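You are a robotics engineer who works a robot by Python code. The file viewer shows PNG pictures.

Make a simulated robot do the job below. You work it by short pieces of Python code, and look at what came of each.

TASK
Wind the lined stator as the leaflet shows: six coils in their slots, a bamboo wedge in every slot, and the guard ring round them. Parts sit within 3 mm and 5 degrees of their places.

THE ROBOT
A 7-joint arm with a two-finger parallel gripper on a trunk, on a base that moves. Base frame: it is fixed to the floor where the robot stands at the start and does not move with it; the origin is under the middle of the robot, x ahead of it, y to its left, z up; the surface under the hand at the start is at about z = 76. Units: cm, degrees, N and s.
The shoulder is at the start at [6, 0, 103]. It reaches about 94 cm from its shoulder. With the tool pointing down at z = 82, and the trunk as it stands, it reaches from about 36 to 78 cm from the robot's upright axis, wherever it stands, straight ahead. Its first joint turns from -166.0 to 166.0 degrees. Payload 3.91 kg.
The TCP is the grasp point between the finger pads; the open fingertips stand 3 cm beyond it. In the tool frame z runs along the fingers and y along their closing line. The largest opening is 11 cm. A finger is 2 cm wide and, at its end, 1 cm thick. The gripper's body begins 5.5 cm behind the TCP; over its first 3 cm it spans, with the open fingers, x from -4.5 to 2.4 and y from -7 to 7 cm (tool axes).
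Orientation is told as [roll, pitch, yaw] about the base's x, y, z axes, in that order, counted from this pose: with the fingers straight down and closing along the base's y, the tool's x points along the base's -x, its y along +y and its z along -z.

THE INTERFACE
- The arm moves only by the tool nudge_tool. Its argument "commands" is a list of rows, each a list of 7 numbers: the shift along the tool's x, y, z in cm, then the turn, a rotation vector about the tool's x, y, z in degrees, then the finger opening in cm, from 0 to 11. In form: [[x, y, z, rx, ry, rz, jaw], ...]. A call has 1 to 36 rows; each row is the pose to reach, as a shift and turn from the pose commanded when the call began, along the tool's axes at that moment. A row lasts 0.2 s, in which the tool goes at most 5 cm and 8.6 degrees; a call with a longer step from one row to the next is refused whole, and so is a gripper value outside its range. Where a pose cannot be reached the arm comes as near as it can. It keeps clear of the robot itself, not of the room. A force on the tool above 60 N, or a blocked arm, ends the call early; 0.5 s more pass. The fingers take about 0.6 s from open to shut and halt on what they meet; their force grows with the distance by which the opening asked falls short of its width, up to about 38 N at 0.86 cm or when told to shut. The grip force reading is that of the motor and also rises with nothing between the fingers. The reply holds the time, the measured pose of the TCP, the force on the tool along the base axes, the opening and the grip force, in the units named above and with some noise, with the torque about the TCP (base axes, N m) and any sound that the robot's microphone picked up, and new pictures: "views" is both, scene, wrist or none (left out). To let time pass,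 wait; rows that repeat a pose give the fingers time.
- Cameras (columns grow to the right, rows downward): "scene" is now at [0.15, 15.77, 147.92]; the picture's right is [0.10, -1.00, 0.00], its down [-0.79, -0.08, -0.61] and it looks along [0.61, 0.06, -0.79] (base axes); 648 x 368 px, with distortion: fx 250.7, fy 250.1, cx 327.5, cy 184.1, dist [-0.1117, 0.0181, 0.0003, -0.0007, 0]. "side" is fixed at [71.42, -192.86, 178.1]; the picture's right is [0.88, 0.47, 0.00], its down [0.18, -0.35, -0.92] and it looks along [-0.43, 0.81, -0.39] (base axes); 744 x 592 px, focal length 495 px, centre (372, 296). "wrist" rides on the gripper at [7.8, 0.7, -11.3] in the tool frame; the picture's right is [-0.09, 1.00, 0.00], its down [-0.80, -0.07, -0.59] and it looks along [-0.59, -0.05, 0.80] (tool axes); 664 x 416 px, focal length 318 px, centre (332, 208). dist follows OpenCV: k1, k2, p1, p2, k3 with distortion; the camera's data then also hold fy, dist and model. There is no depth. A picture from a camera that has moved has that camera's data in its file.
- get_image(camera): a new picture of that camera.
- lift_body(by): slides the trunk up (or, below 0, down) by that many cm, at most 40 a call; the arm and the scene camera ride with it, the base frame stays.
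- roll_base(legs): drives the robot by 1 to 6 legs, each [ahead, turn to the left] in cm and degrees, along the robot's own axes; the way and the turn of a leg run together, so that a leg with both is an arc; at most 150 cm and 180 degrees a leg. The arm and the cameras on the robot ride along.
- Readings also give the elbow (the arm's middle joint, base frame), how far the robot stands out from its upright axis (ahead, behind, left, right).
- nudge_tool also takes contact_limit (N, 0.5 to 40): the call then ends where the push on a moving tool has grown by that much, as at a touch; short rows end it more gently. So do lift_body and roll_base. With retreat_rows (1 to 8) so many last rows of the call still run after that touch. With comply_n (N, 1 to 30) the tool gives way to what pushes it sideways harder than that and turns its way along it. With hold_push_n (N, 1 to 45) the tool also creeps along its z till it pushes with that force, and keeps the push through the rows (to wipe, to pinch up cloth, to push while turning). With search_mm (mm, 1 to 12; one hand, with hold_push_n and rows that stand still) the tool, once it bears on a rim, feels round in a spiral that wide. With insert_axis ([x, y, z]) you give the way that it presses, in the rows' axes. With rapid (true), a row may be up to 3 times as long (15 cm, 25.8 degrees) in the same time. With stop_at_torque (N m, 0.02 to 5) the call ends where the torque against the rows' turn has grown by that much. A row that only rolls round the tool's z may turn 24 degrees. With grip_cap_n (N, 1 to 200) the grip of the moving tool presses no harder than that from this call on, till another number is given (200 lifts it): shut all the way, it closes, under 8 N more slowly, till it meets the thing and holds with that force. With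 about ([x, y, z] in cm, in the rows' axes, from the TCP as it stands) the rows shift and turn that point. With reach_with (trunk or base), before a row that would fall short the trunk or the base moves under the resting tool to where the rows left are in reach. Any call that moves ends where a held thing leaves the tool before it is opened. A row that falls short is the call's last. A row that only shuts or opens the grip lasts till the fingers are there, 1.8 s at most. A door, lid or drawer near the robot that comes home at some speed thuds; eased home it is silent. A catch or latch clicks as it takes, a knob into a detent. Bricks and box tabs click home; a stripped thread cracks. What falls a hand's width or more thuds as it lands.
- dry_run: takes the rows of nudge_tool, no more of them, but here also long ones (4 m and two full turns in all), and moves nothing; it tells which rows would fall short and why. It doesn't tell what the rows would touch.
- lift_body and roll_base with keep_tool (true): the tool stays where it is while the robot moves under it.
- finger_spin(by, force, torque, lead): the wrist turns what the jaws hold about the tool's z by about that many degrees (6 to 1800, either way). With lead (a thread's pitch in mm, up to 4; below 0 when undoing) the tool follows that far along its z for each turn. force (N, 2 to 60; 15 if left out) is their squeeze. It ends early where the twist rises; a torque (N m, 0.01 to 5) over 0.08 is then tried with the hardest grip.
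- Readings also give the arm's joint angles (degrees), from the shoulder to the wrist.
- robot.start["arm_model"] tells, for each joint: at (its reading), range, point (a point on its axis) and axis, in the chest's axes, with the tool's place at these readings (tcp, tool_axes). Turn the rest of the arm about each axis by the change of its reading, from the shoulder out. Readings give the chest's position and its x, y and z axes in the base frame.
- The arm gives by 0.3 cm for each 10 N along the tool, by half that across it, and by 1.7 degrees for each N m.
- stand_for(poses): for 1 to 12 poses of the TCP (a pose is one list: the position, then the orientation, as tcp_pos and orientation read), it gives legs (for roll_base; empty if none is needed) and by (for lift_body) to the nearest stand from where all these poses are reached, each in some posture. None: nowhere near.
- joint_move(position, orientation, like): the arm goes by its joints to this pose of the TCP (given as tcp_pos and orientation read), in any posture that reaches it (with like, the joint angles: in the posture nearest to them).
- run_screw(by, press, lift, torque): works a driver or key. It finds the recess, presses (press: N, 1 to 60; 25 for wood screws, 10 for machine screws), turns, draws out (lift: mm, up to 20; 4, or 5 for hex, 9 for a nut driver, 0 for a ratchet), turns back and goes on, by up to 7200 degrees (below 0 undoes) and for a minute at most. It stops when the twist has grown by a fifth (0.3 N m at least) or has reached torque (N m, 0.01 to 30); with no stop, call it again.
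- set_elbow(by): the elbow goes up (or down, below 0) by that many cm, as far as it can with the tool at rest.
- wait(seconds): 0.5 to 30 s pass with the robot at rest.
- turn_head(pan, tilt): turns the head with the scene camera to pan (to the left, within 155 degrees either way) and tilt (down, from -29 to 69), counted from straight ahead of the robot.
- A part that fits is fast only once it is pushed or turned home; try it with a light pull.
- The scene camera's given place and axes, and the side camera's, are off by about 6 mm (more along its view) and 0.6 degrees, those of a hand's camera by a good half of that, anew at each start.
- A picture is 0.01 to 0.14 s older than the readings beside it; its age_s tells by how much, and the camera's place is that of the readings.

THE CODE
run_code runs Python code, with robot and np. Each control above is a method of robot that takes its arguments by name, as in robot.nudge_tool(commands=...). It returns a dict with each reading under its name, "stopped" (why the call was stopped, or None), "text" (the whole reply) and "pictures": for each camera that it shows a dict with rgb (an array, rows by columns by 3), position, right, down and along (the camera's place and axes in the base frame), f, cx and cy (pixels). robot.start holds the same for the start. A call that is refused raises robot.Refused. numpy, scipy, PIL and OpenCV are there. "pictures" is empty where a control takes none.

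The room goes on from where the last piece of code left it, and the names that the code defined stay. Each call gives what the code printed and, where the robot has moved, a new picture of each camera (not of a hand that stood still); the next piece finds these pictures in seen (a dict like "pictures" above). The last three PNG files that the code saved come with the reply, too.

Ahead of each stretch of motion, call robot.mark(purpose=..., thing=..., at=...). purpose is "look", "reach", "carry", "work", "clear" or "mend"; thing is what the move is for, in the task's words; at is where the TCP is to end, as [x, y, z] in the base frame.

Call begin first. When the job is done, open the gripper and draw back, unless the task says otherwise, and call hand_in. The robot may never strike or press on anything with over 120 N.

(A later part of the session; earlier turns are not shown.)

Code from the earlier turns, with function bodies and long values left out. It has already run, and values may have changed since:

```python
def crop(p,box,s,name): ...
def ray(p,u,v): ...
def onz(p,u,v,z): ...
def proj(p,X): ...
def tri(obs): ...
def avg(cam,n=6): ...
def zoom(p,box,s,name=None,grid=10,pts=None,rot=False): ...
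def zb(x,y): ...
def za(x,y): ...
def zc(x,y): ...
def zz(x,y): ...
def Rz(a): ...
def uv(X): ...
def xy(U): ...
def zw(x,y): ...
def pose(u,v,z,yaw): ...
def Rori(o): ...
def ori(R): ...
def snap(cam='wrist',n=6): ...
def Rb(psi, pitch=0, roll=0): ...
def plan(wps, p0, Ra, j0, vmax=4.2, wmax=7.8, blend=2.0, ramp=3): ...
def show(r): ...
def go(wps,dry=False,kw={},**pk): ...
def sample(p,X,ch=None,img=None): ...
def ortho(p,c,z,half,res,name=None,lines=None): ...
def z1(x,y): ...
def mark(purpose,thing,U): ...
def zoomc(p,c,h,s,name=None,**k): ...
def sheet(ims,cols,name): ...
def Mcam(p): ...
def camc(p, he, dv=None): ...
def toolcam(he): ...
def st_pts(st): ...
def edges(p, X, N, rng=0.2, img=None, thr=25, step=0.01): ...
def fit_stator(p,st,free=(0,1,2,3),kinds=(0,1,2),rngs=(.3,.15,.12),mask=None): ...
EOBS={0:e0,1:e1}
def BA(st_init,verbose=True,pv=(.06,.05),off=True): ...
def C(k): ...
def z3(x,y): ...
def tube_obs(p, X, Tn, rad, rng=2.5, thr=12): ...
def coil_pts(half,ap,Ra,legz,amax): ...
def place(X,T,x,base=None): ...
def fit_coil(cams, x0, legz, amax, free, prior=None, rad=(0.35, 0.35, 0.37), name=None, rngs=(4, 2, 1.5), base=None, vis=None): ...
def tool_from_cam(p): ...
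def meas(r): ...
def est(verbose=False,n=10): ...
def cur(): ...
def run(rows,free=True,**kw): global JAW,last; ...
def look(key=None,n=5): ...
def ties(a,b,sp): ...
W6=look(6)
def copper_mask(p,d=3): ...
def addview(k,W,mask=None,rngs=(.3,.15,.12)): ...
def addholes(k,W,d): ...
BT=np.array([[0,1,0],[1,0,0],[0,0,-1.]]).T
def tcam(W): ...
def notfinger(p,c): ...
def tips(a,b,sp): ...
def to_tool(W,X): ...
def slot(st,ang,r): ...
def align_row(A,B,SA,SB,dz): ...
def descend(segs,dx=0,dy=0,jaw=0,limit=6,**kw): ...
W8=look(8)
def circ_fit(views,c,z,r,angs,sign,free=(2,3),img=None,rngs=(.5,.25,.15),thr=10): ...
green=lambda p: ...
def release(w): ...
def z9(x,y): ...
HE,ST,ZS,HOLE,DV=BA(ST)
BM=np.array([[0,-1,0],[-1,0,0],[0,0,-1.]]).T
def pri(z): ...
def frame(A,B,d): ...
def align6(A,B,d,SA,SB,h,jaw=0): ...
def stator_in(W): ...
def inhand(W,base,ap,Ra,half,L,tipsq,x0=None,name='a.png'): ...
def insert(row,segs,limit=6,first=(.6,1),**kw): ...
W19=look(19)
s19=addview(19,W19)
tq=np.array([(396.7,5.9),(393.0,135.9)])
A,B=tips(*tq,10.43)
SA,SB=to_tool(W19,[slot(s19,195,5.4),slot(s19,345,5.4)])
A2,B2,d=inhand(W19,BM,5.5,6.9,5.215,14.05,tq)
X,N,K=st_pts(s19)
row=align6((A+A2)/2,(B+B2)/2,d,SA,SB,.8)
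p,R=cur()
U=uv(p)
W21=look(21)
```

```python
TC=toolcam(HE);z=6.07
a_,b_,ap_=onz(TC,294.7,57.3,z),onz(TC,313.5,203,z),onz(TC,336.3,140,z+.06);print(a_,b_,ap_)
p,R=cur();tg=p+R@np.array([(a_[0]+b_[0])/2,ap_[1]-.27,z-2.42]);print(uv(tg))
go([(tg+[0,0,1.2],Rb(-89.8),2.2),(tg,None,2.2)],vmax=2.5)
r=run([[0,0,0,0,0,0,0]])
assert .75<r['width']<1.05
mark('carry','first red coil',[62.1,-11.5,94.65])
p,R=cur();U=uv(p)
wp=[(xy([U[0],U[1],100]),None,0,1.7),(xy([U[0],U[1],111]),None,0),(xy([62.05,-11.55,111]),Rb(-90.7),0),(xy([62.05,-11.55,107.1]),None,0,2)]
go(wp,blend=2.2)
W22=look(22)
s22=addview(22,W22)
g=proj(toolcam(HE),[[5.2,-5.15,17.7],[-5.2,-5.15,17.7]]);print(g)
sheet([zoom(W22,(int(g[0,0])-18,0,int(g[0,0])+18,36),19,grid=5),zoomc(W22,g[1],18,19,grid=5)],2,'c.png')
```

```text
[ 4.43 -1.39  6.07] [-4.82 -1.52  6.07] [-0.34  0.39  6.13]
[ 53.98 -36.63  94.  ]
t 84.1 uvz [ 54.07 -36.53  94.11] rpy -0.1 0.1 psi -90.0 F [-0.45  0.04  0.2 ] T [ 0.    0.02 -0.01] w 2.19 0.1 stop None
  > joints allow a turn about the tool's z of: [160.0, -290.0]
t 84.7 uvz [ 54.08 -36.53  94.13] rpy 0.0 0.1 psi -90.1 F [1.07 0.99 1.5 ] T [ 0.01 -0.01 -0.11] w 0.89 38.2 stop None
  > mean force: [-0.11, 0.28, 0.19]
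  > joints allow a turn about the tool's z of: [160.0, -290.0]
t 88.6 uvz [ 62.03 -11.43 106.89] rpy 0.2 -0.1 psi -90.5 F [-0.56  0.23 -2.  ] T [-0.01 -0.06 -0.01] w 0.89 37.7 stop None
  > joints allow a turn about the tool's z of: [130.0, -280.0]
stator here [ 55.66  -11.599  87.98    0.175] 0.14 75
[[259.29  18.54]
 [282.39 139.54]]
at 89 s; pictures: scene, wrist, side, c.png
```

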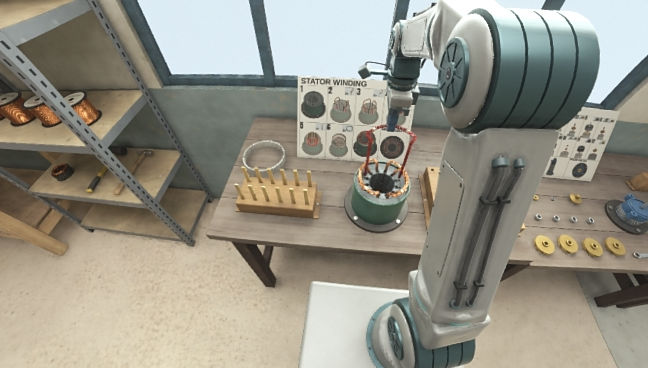

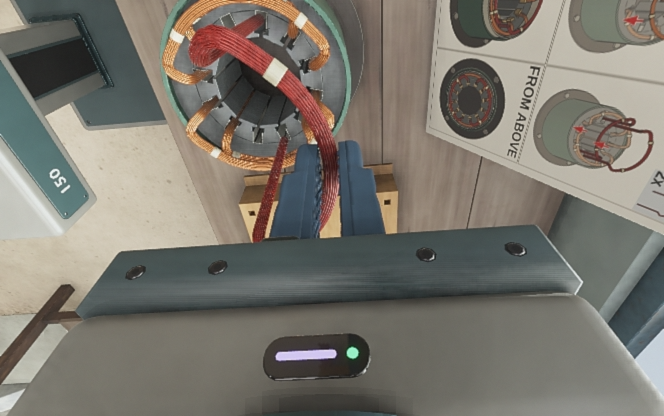

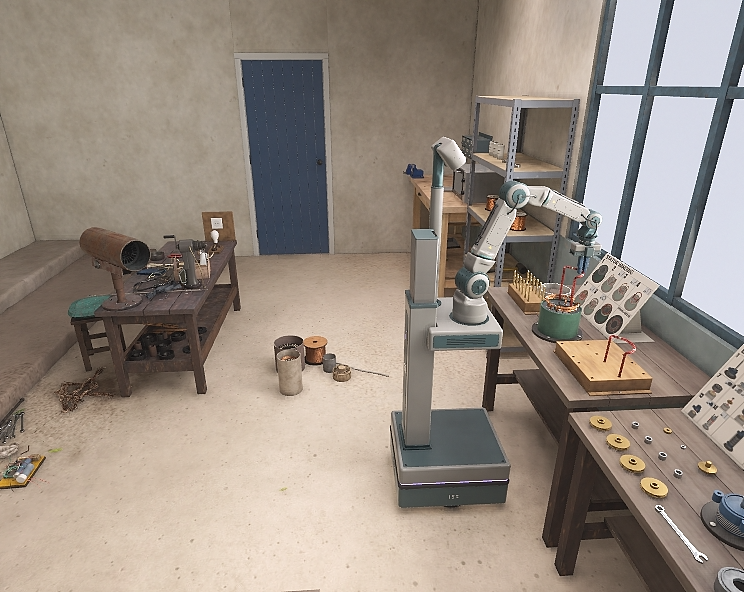

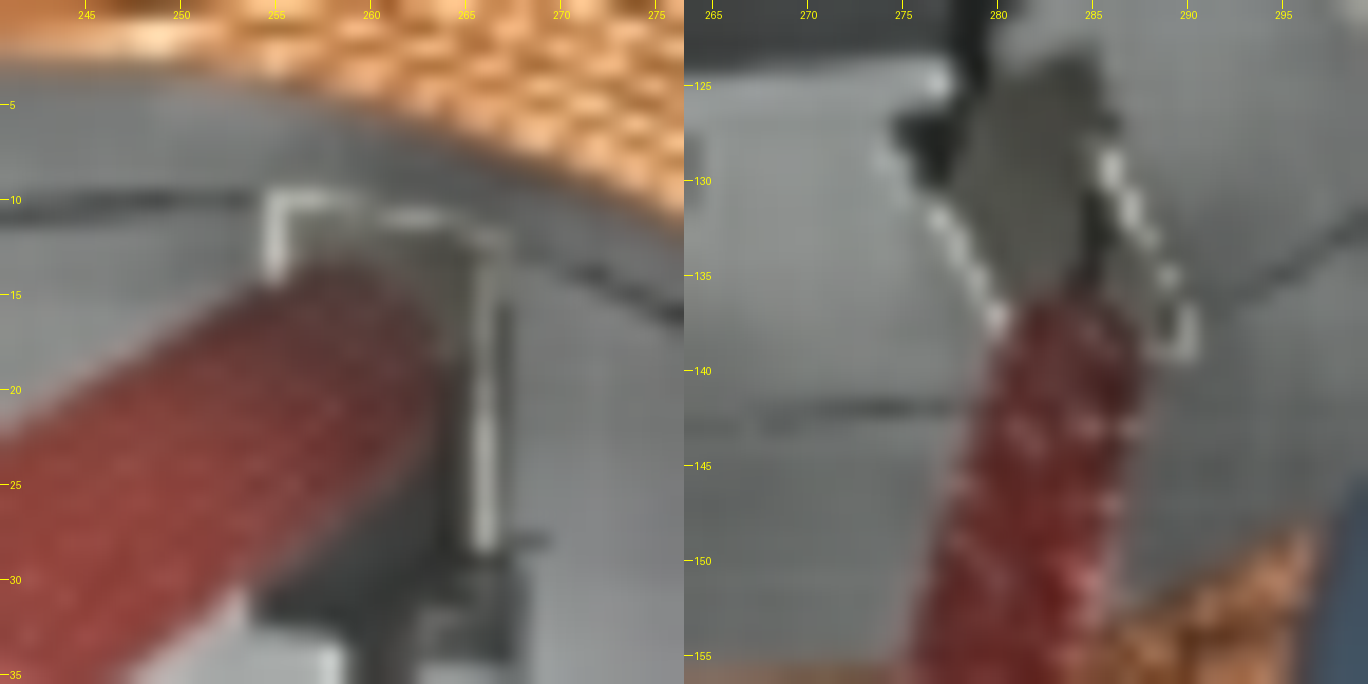

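```python
tq=np.array([(258.2,18.7),(284.0,139.0)])
A,B=tips(*tq,10.43);print(A,B)
SA,SB=to_tool(W22,[slot(s22,75,5.4),slot(s22,285,5.4)]);print(SA,SB)
A2,B2,d=inhand(W22,BT,5.15,6.55,5.215,15.25,tq);print(A2,B2,d)
print(np.round(align6(A,B,d,SA,SB,.8),3),np.round(align6(A2,B2,d,SA,SB,.8),3))
zoom(W22,(425,0,664,190),6,grid=0).rotate(90,expand=True).save('b.png')
```

```text
[ 5.18 -5.28 17.91] [-5.25 -5.02 17.91]
[ 5.11 -5.24 18.98] [-5.32 -5.13 19.  ]
fit [-5.092  0.024 -2.52  -0.18   0.128  1.03   5.215  5.15   6.55 ] sd [0.01  0.02  0.049 0.093 0.072 0.119] rms 0.78 [[9, 15, 8]] [[np.float64(0.427), np.float64(0.386), np.float64(0.41)]]
tip px res [ 0.45 -0.07 -0.31  0.57]
[ 5.19 -5.22 17.79] [-5.24 -5.03 17.75] [-0.04 -0.03 13.25]
[-0.22 -0.07  0.27 -0.1   0.26  0.83  0.  ] [-0.2  -0.09  0.41 -0.1   0.26  0.43  0.  ]
at 89 s; pictures: a.png, b.png
```

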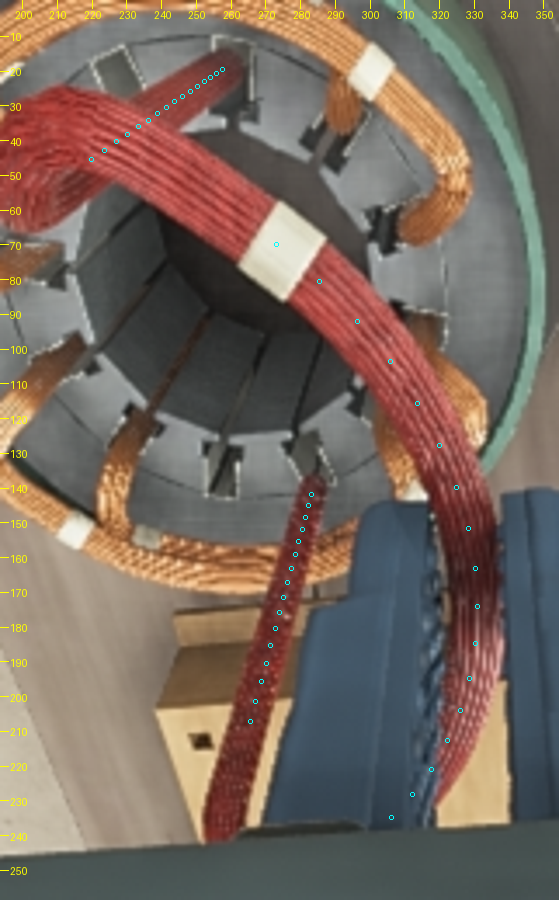

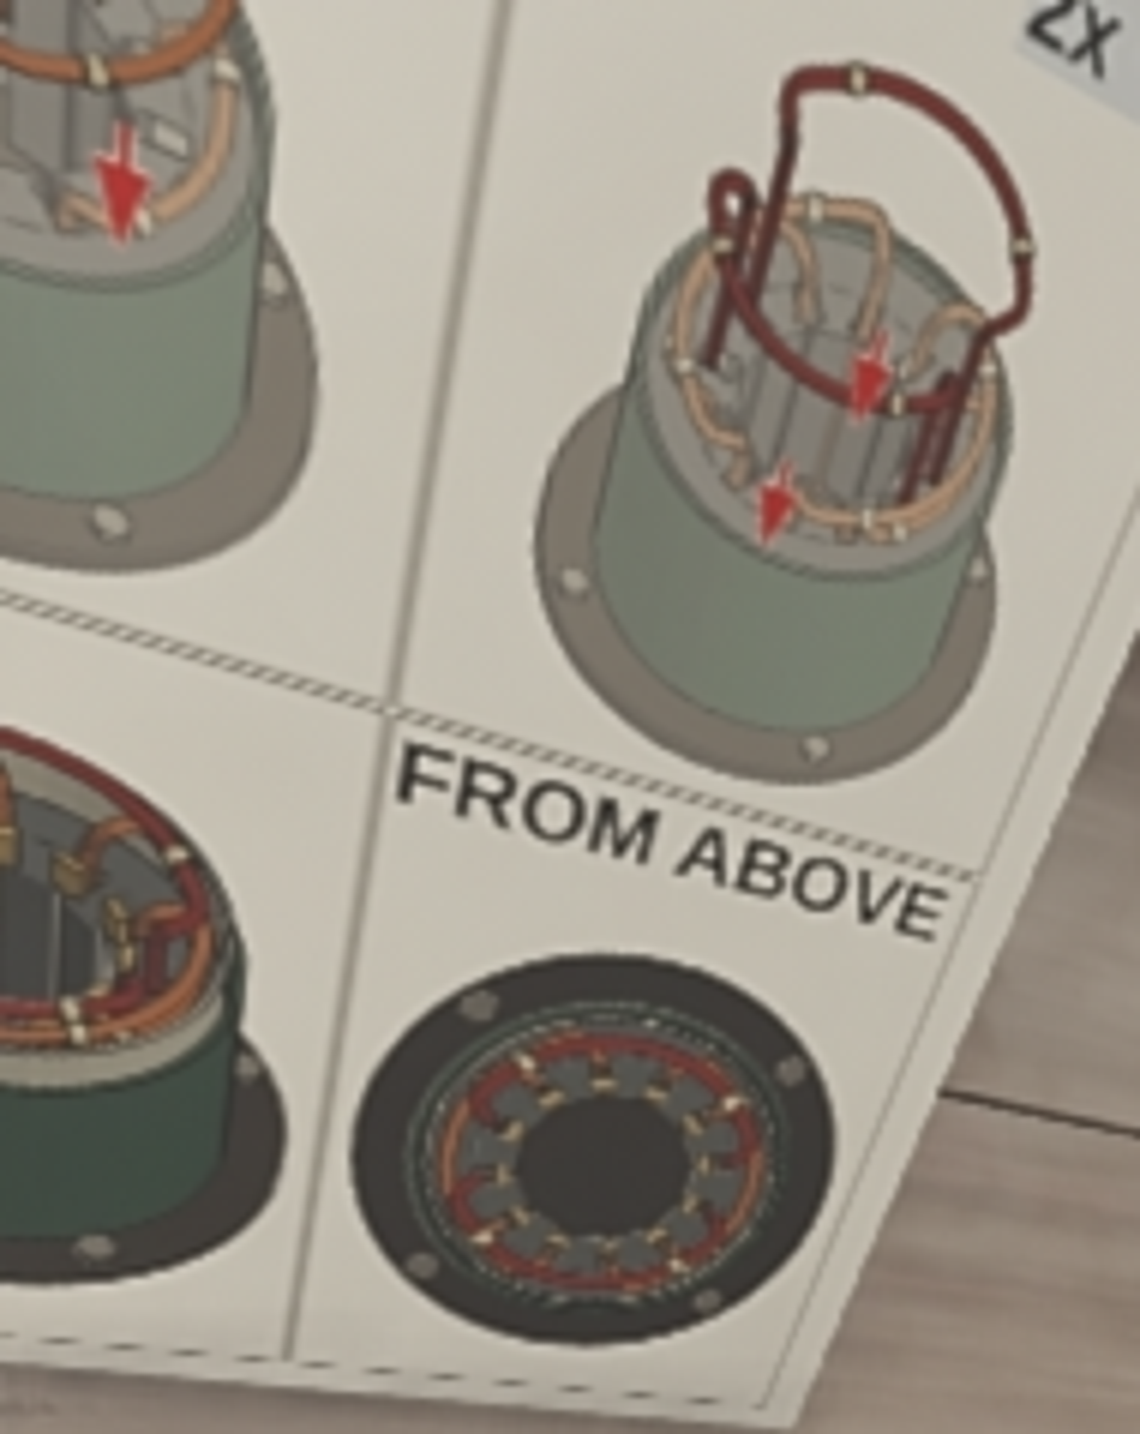

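```python
row=align6((A+A2)/2,(B+B2)/2,d,SA,SB,.8);print(np.round(row,3))
r=insert(row,[(1.25,.25),(10,.5),(1.1,.17)])
W23=look(23)
```

```text
[-0.21 -0.08  0.34 -0.1   0.26  0.63  0.  ]
t 95.7 uvz [ 62.02 -11.64  94.78] rpy 0.3 0.1 psi -91.1 F [ 0.62  0.44 -0.4 ] T [-0.    0.01  0.01] w 0.89 37.8 stop stopped in row 33: the force on the tool changed by as much as was asked; the commanded pose now lies on the row's line, as far along as the tool got
  > joints allow a turn about the tool's z of: [130.0, -320.0]
  > stopped in row 33: the force on the tool changed by as much as was asked; the commanded pose now lies on the row's line, as far along as the tool got
at 96 s; pictures: scene, wrist, side
```

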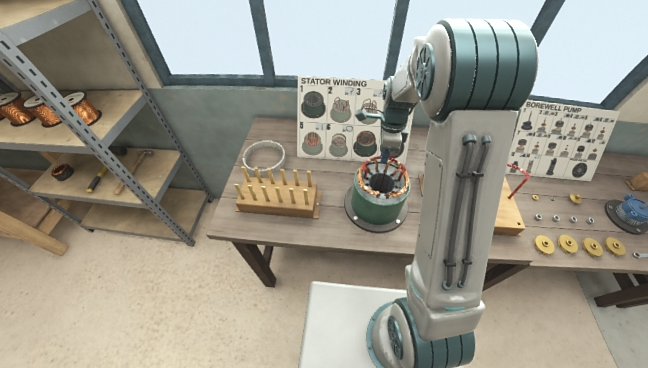

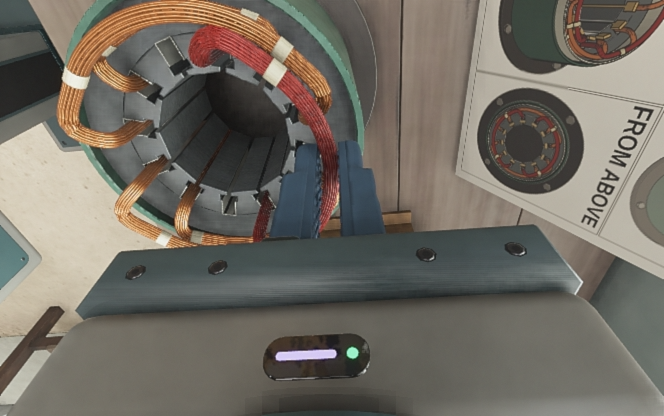

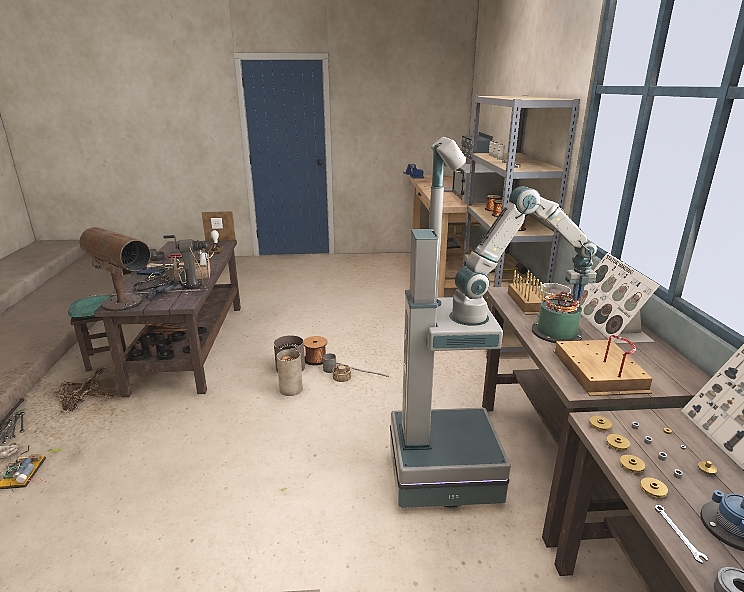

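```python
mark('clear','first red coil',[62,-11.6,99])
release(2.2)
mark('reach','second red coil',[64.05,-51.47,94.05])
p,R=cur();U=uv(p)
go([(xy([U[0],U[1],99.5]),None,2.2),(xy([64.05,-51.47,100]),Rb(-89.8),2.2),(xy([64.05,-51.47,97.6]),None,2.2,2.5)])
W24=look(24)
zoom(W24,(180,0,440,240),5,'a.png')
print(uv(tool_from_cam(W24)[0]),uv(cur()[0]),ori(cur()[1]))
zoom(W23,(465,0,664,200),6,grid=0).rotate(90,expand=True).save('b.png')
```

```text
t 96.2 uvz [ 62.02 -11.62  94.76] rpy 0.3 0.1 psi -91.1 F [ 0.41 -0.48  1.  ] T [-0.01 -0.02 -0.03] w 2.18 0.1 stop None
  > mean force: [0.42, -0.05, -0.21]
  > joints allow a turn about the tool's z of: [130.0, -320.0]
t 99.4 uvz [ 63.98 -51.38  97.57] rpy 0.3 0.1 psi -90.1 F [-0.09 -0.53 -0.8 ] T [-0.02 -0.02  0.  ] w 2.18 0.1 stop None
  > joints allow a turn about the tool's z of: [140.0, -250.0]
[ 63.78 -51.53  97.52] [ 63.89 -51.47  97.55] [  0.13   0.07 -58.6 ]
at 99 s; pictures: scene, wrist, side, a.png, b.png
```

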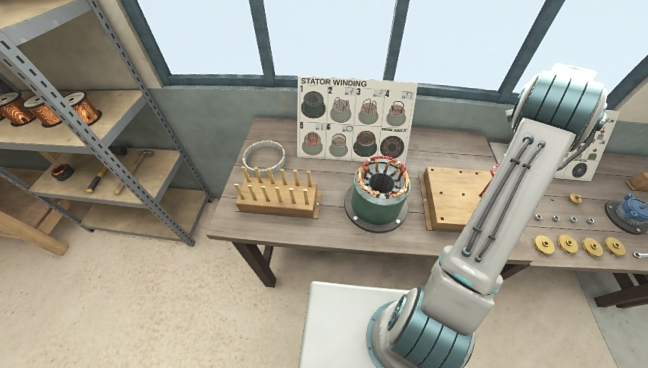

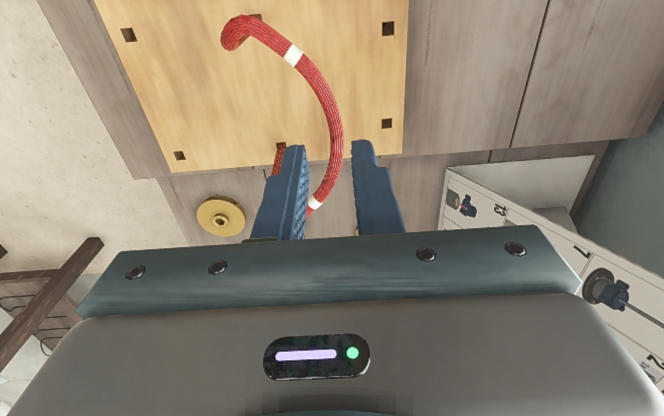

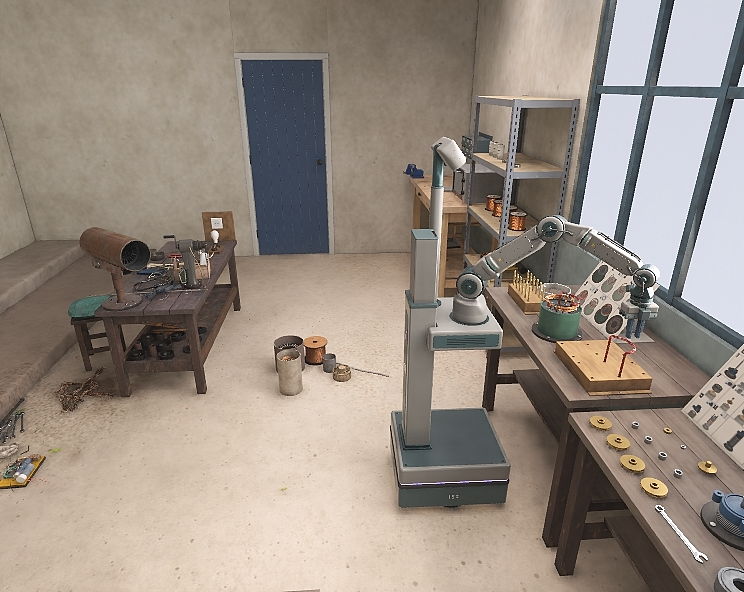

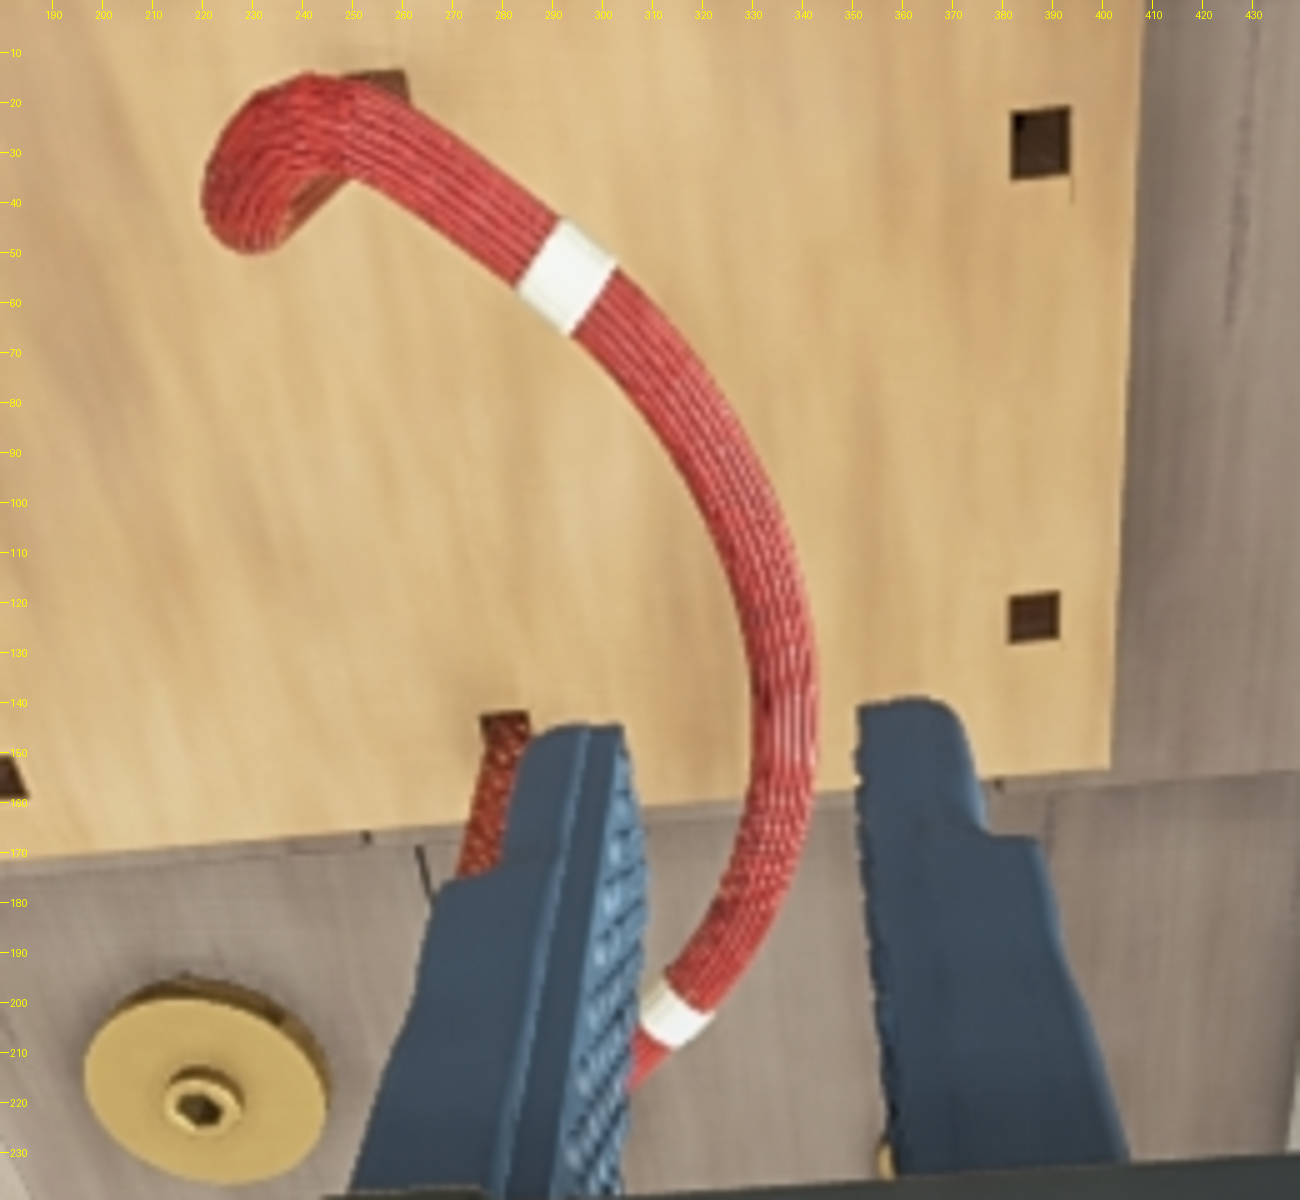

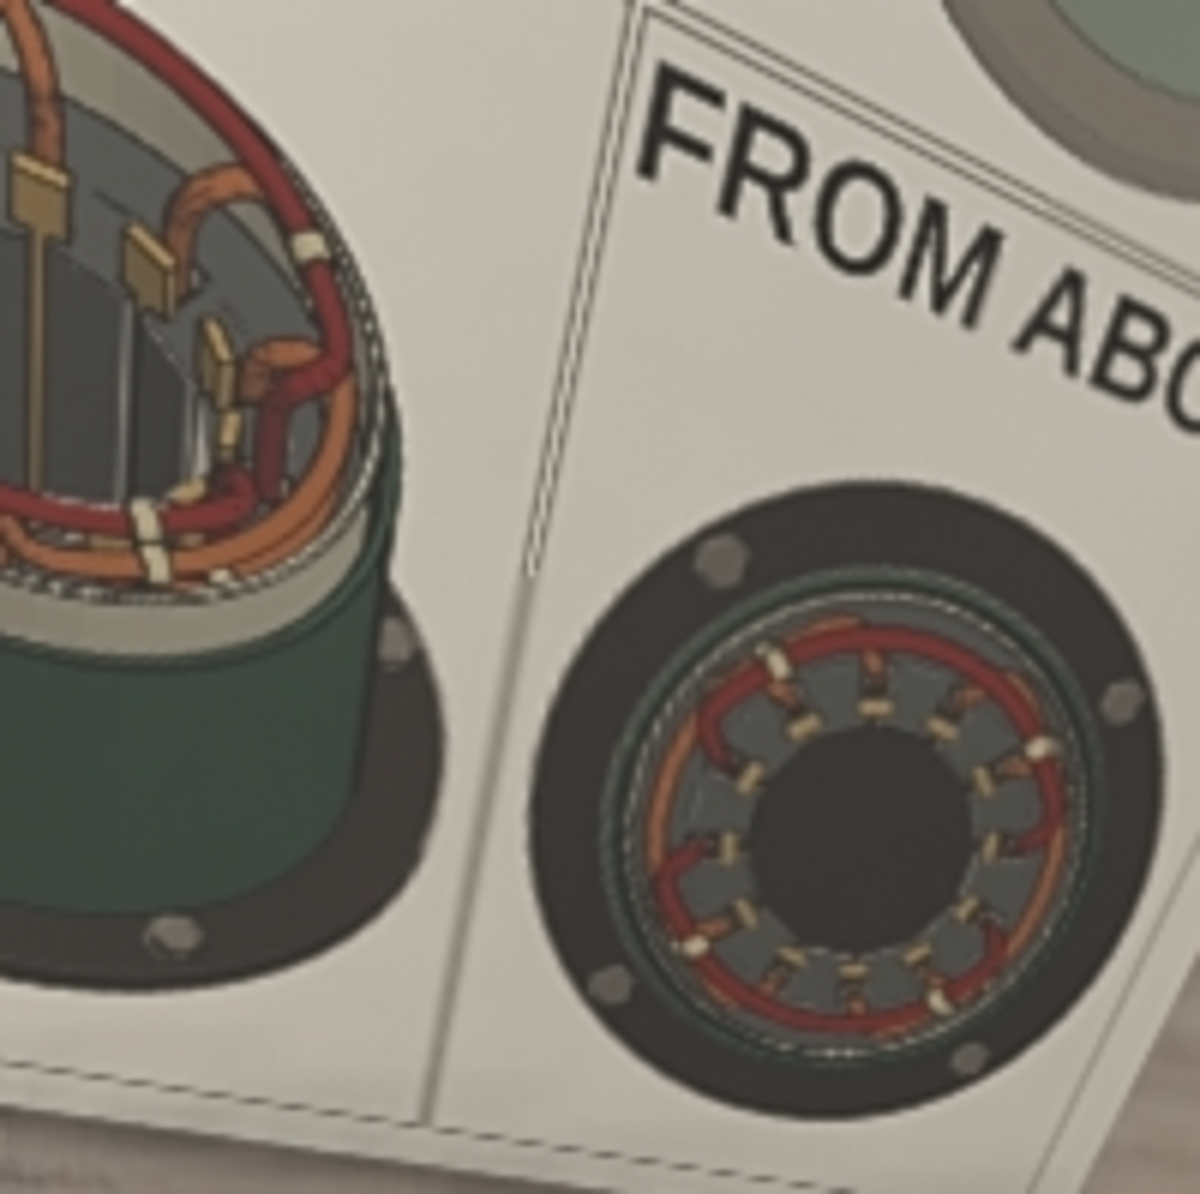

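```python
TC=toolcam(HE);z=5.95
a_,b_,ap_=onz(TC,293.0,54.7,z),onz(TC,313.8,202.3,z),onz(TC,336.2,138,z+.06);print(a_,b_,ap_)
p,R=cur();tg=p+R@np.array([(a_[0]+b_[0])/2,ap_[1]-.27,z-2.45]);print(uv(tg))
go([(tg+[0,0,1.2],Rb(-89.8),2.2),(tg,None,2.2)],vmax=2.5)
r=run([[0,0,0,0,0,0,0]])
assert .75<r['width']<1.05
mark('carry','second red coil',[49.1,-11.4,94.7])
p,R=cur();U=uv(p)
wp=[(xy([U[0],U[1],100]),None,0,1.9),(xy([U[0]-1.5,U[1]+2,106]),Rb(-80),0),(xy([55,-31,112]),Rb(15),0),(xy([49.1,-11.4,112]),Rb(89.2),0),(xy([49.1,-11.4,107.1]),None,0,2.2)]
rows=go(wp,blend=2.2,dry=True)
```

```text
[ 4.58 -1.44  5.95] [-4.68 -1.48  5.95] [-0.15  0.39  6.01]
[ 64.02 -51.51  94.05]
t 100.5 uvz [ 64.18 -51.52  93.94] rpy -0.4 0.0 psi -89.6 F [0.13 0.98 0.3 ] T [ 0.   -0.01 -0.01] w 2.18 0.0 stop None
  > joints allow a turn about the tool's z of: [150.0, -250.0]
t 101.1 uvz [ 64.21 -51.5   93.89] rpy -0.4 0.1 psi -89.7 F [-0.58  0.    0.3 ] T [ 0.01 -0.03 -0.04] w 0.91 38.1 stop None
  > mean force: [-0.15, 0.25, 0.08]
  > joints allow a turn about the tool's z of: [150.0, -250.0]
31 every row is in reach
at 101 s; pictures: scene, wrist, side
```

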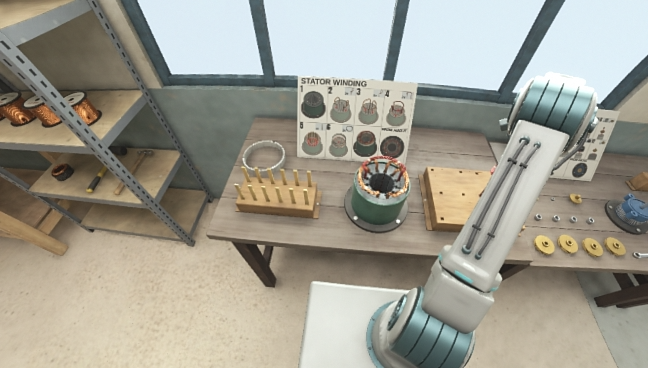

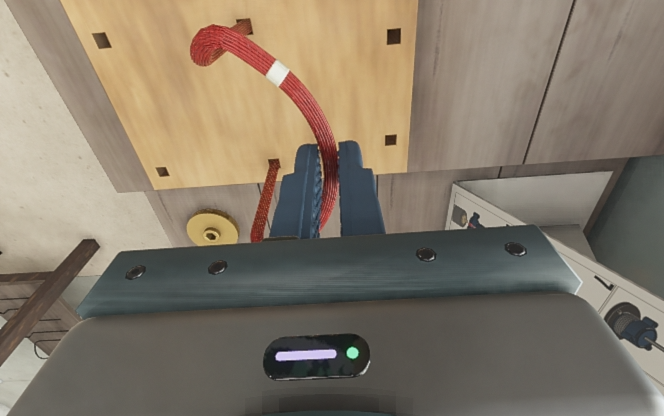

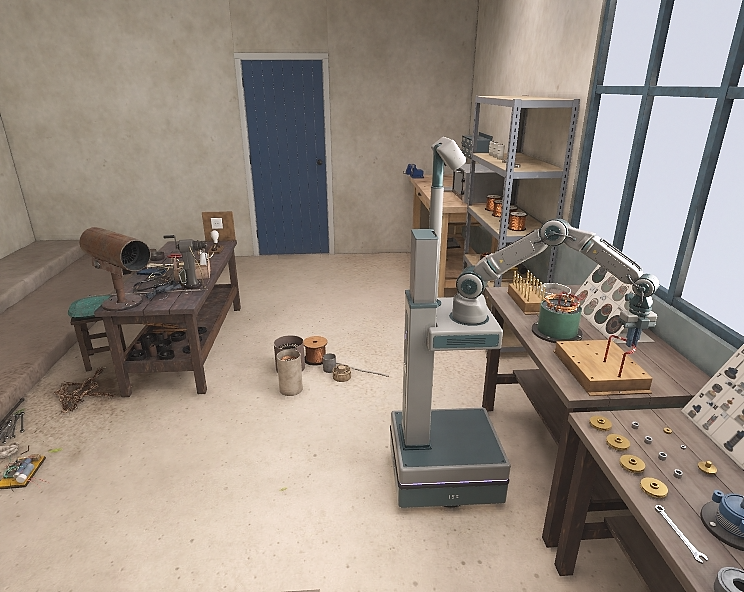

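```python
wp=[(xy([U[0],U[1],101.5]),None,0,2.0),(xy([U[0]-1.5,U[1]+2,107]),Rb(-80),0),(xy([55,-31,112]),Rb(15),0),(xy([49.1,-11.4,112]),Rb(89.2),0),(xy([49.1,-11.4,107.1]),None,0,2.2)]
go(wp,blend=2.2)
W25=look(25)
s25=addview(25,W25)
sheet([zoom(W25,(int(g[0,0])-18,0,int(g[0,0])+18,36),19,grid=5),zoomc(W25,g[1],18,19,grid=5)],2,'c.png')
```

```text
t 107.7 uvz [ 49.   -11.28 107.15] rpy 0.2 0.3 psi 89.1 F [ 0.28 -0.88 -1.2 ] T [-0.    0.07 -0.02] w 0.91 38.1 stop None
  > joints allow a turn about the tool's z of: [250.0, -90.0]
stator here [ 55.449 -11.405  87.897   0.309] 0.1 70
at 108 s; pictures: scene, wrist, side, c.png
```

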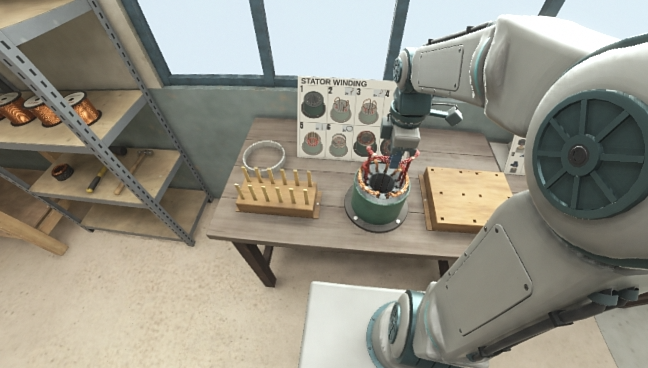

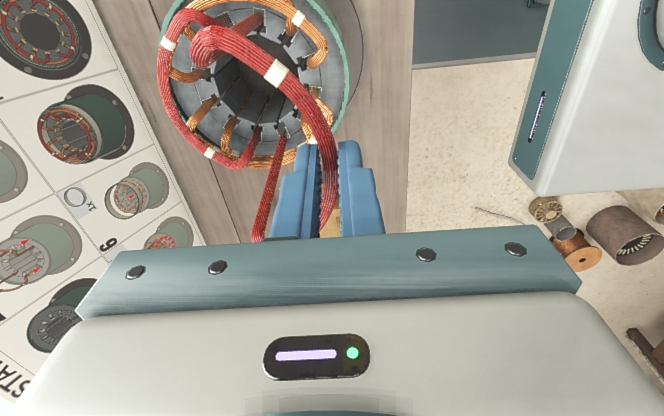

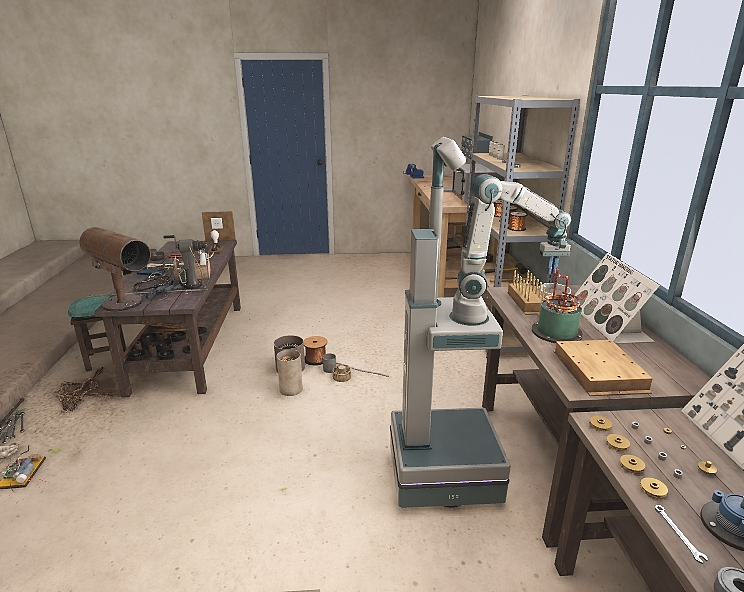

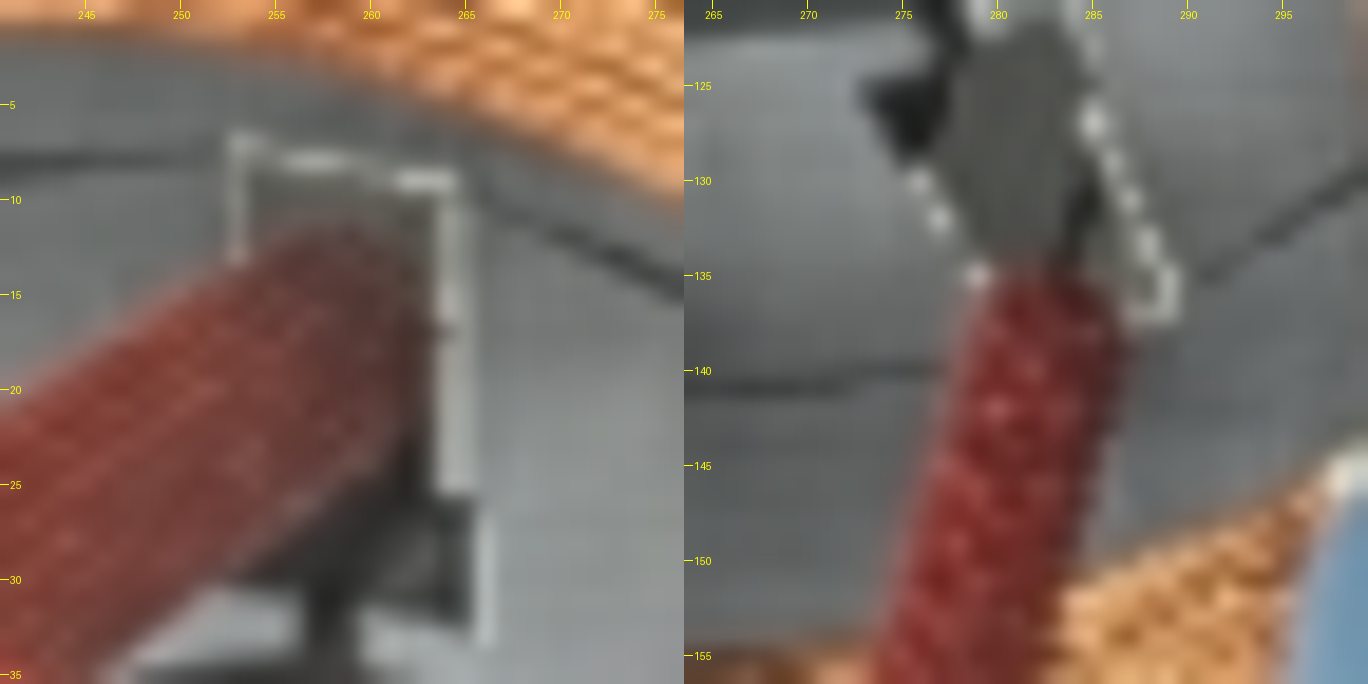

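```python
tq=np.array([(257.8,17.2),(282.5,138.2)])
A,B=tips(*tq,10.43);print(A,B)
SA,SB=to_tool(W25,[slot(s25,255,5.4),slot(s25,105,5.4)]);print(SA,SB)
A2,B2,d=inhand(W25,BT,5.15,6.55,5.215,15.25,tq);print(A2,B2,d)
print(np.round(align6(A,B,d,SA,SB,.8),3),np.round(align6(A2,B2,d,SA,SB,.8),3))
```

```text
[ 5.28 -5.29 17.9 ] [-5.15 -5.15 17.9 ]
[ 5.29 -5.48 19.15] [-5.14 -5.24 19.1 ]
fit [-5.128  0.003 -2.526  0.211  0.143  0.562  5.215  5.15   6.55 ] sd [0.01  0.016 0.037 0.077 0.071 0.104] rms 0.76 [[9, 16, 8]] [[np.float64(0.415), np.float64(0.39), np.float64(0.411)]]
tip px res [0.58 0.27 0.27 0.49]
[ 5.27 -5.22 17.76] [-5.16 -5.12 17.79] [ 0.05 -0.03 13.25]
[ 0.15 -0.18  0.41 -0.13 -0.28 -0.59  0.  ] [ 0.17 -0.23  0.54 -0.13 -0.28 -0.77  0.  ]
at 108 s; pictures: a.png
```

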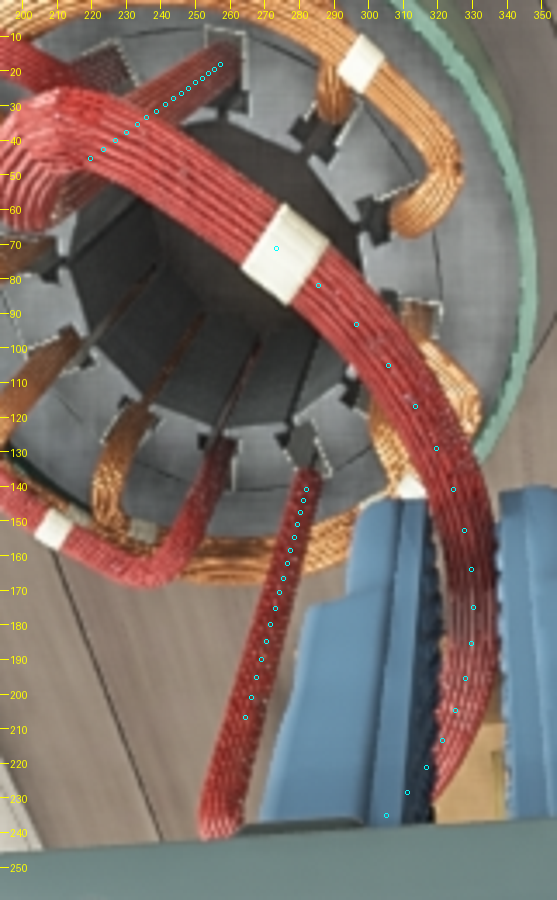

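```python
row=align6((A+A2)/2,(B+B2)/2,d,SA,SB,.8);print(np.round(row,3))
r=insert(row,[(1.25,.25),(10,.5),(1.1,.17)])
W26=look(26)
HE,ST,ZS,HOLE,DV=BA(ST,pv=(.1,.08))
zoom(W8,(500,60,664,180),8,'a.png')
zoom(W6,(450,30,664,120),6,'b.png')
zoom(W26,(60,0,380,240),4,'c.png')
```

```text
[ 0.16 -0.2   0.47 -0.13 -0.28 -0.68  0.  ]
t 114.8 uvz [ 49.19 -11.53  94.77] rpy 0.0 0.0 psi 89.7 F [-1.63 -0.18  1.4 ] T [-0.02  0.05 -0.04] w 0.91 38.5 stop stopped in row 33: the force on the tool changed by as much as was asked; the commanded pose now lies on the row's line, as far along as the tool got
  > joints allow a turn about the tool's z of: [260.0, -100.0]
  > stopped in row 33: the force on the tool changed by as much as was asked; the commanded pose now lies on the row's line, as far along as the tool got
cost 54.82543347518228 he [-0.416  0.397 -0.081  0.097  0.154 -0.277] [0.09  0.082 0.097 0.031 0.075 0.086]
st [ 55.555 -11.504  87.909   0.249   3.895   4.26    0.593   4.6     0.406   5.897] [0.044 0.033 0.131 0.115]
zs 81.22903063214586 0.12203595080229511 fg [1.03 3.01 0.06]
{'redL': [48.62, -31.32], 'redR': [48.67, -41.75], 'lowL': [58.62, -32.67], 'lowR': [58.65, -40.31], 'red2L': [58.68, -46.27], 'or2L': [68.6, -31.24], 'or2R': [68.65, -41.66], 'low2L': [68.67, -47.64], 'low2R': [68.67, -55.28], 'orL': [48.67, -46.31]}
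[[ 0.042 -0.032  0.023  0.004  0.013  0.018]
 [-0.043 -0.012  0.076  0.032 -0.058  0.05 ]
 [-0.007 -0.016 -0.025 -0.01  -0.026 -0.058]
 [-0.03  -0.017 -0.019  0.001 -0.04   0.018]
 [ 0.036 -0.012  0.008  0.005  0.023 -0.027]
 [-0.012  0.018 -0.036 -0.02  -0.028  0.015]
 [-0.014 -0.021  0.008  0.014 -0.018 -0.022]
 [ 0.043 -0.044  0.014  0.033  0.05   0.044]
 [ 0.055  0.046  0.024 -0.058  0.086 -0.045]
 [ 0.027  0.071 -0.012 -0.08   0.012 -0.019]
 [-0.004 -0.07  -0.033  0.08  -0.014  0.026]]
finger res [ 0.55 -0.18 -0.78  0.41  0.06 -0.17  0.51  0.13]
at 115 s; pictures: scene, wrist, side, a.png, b.png, c.png
```

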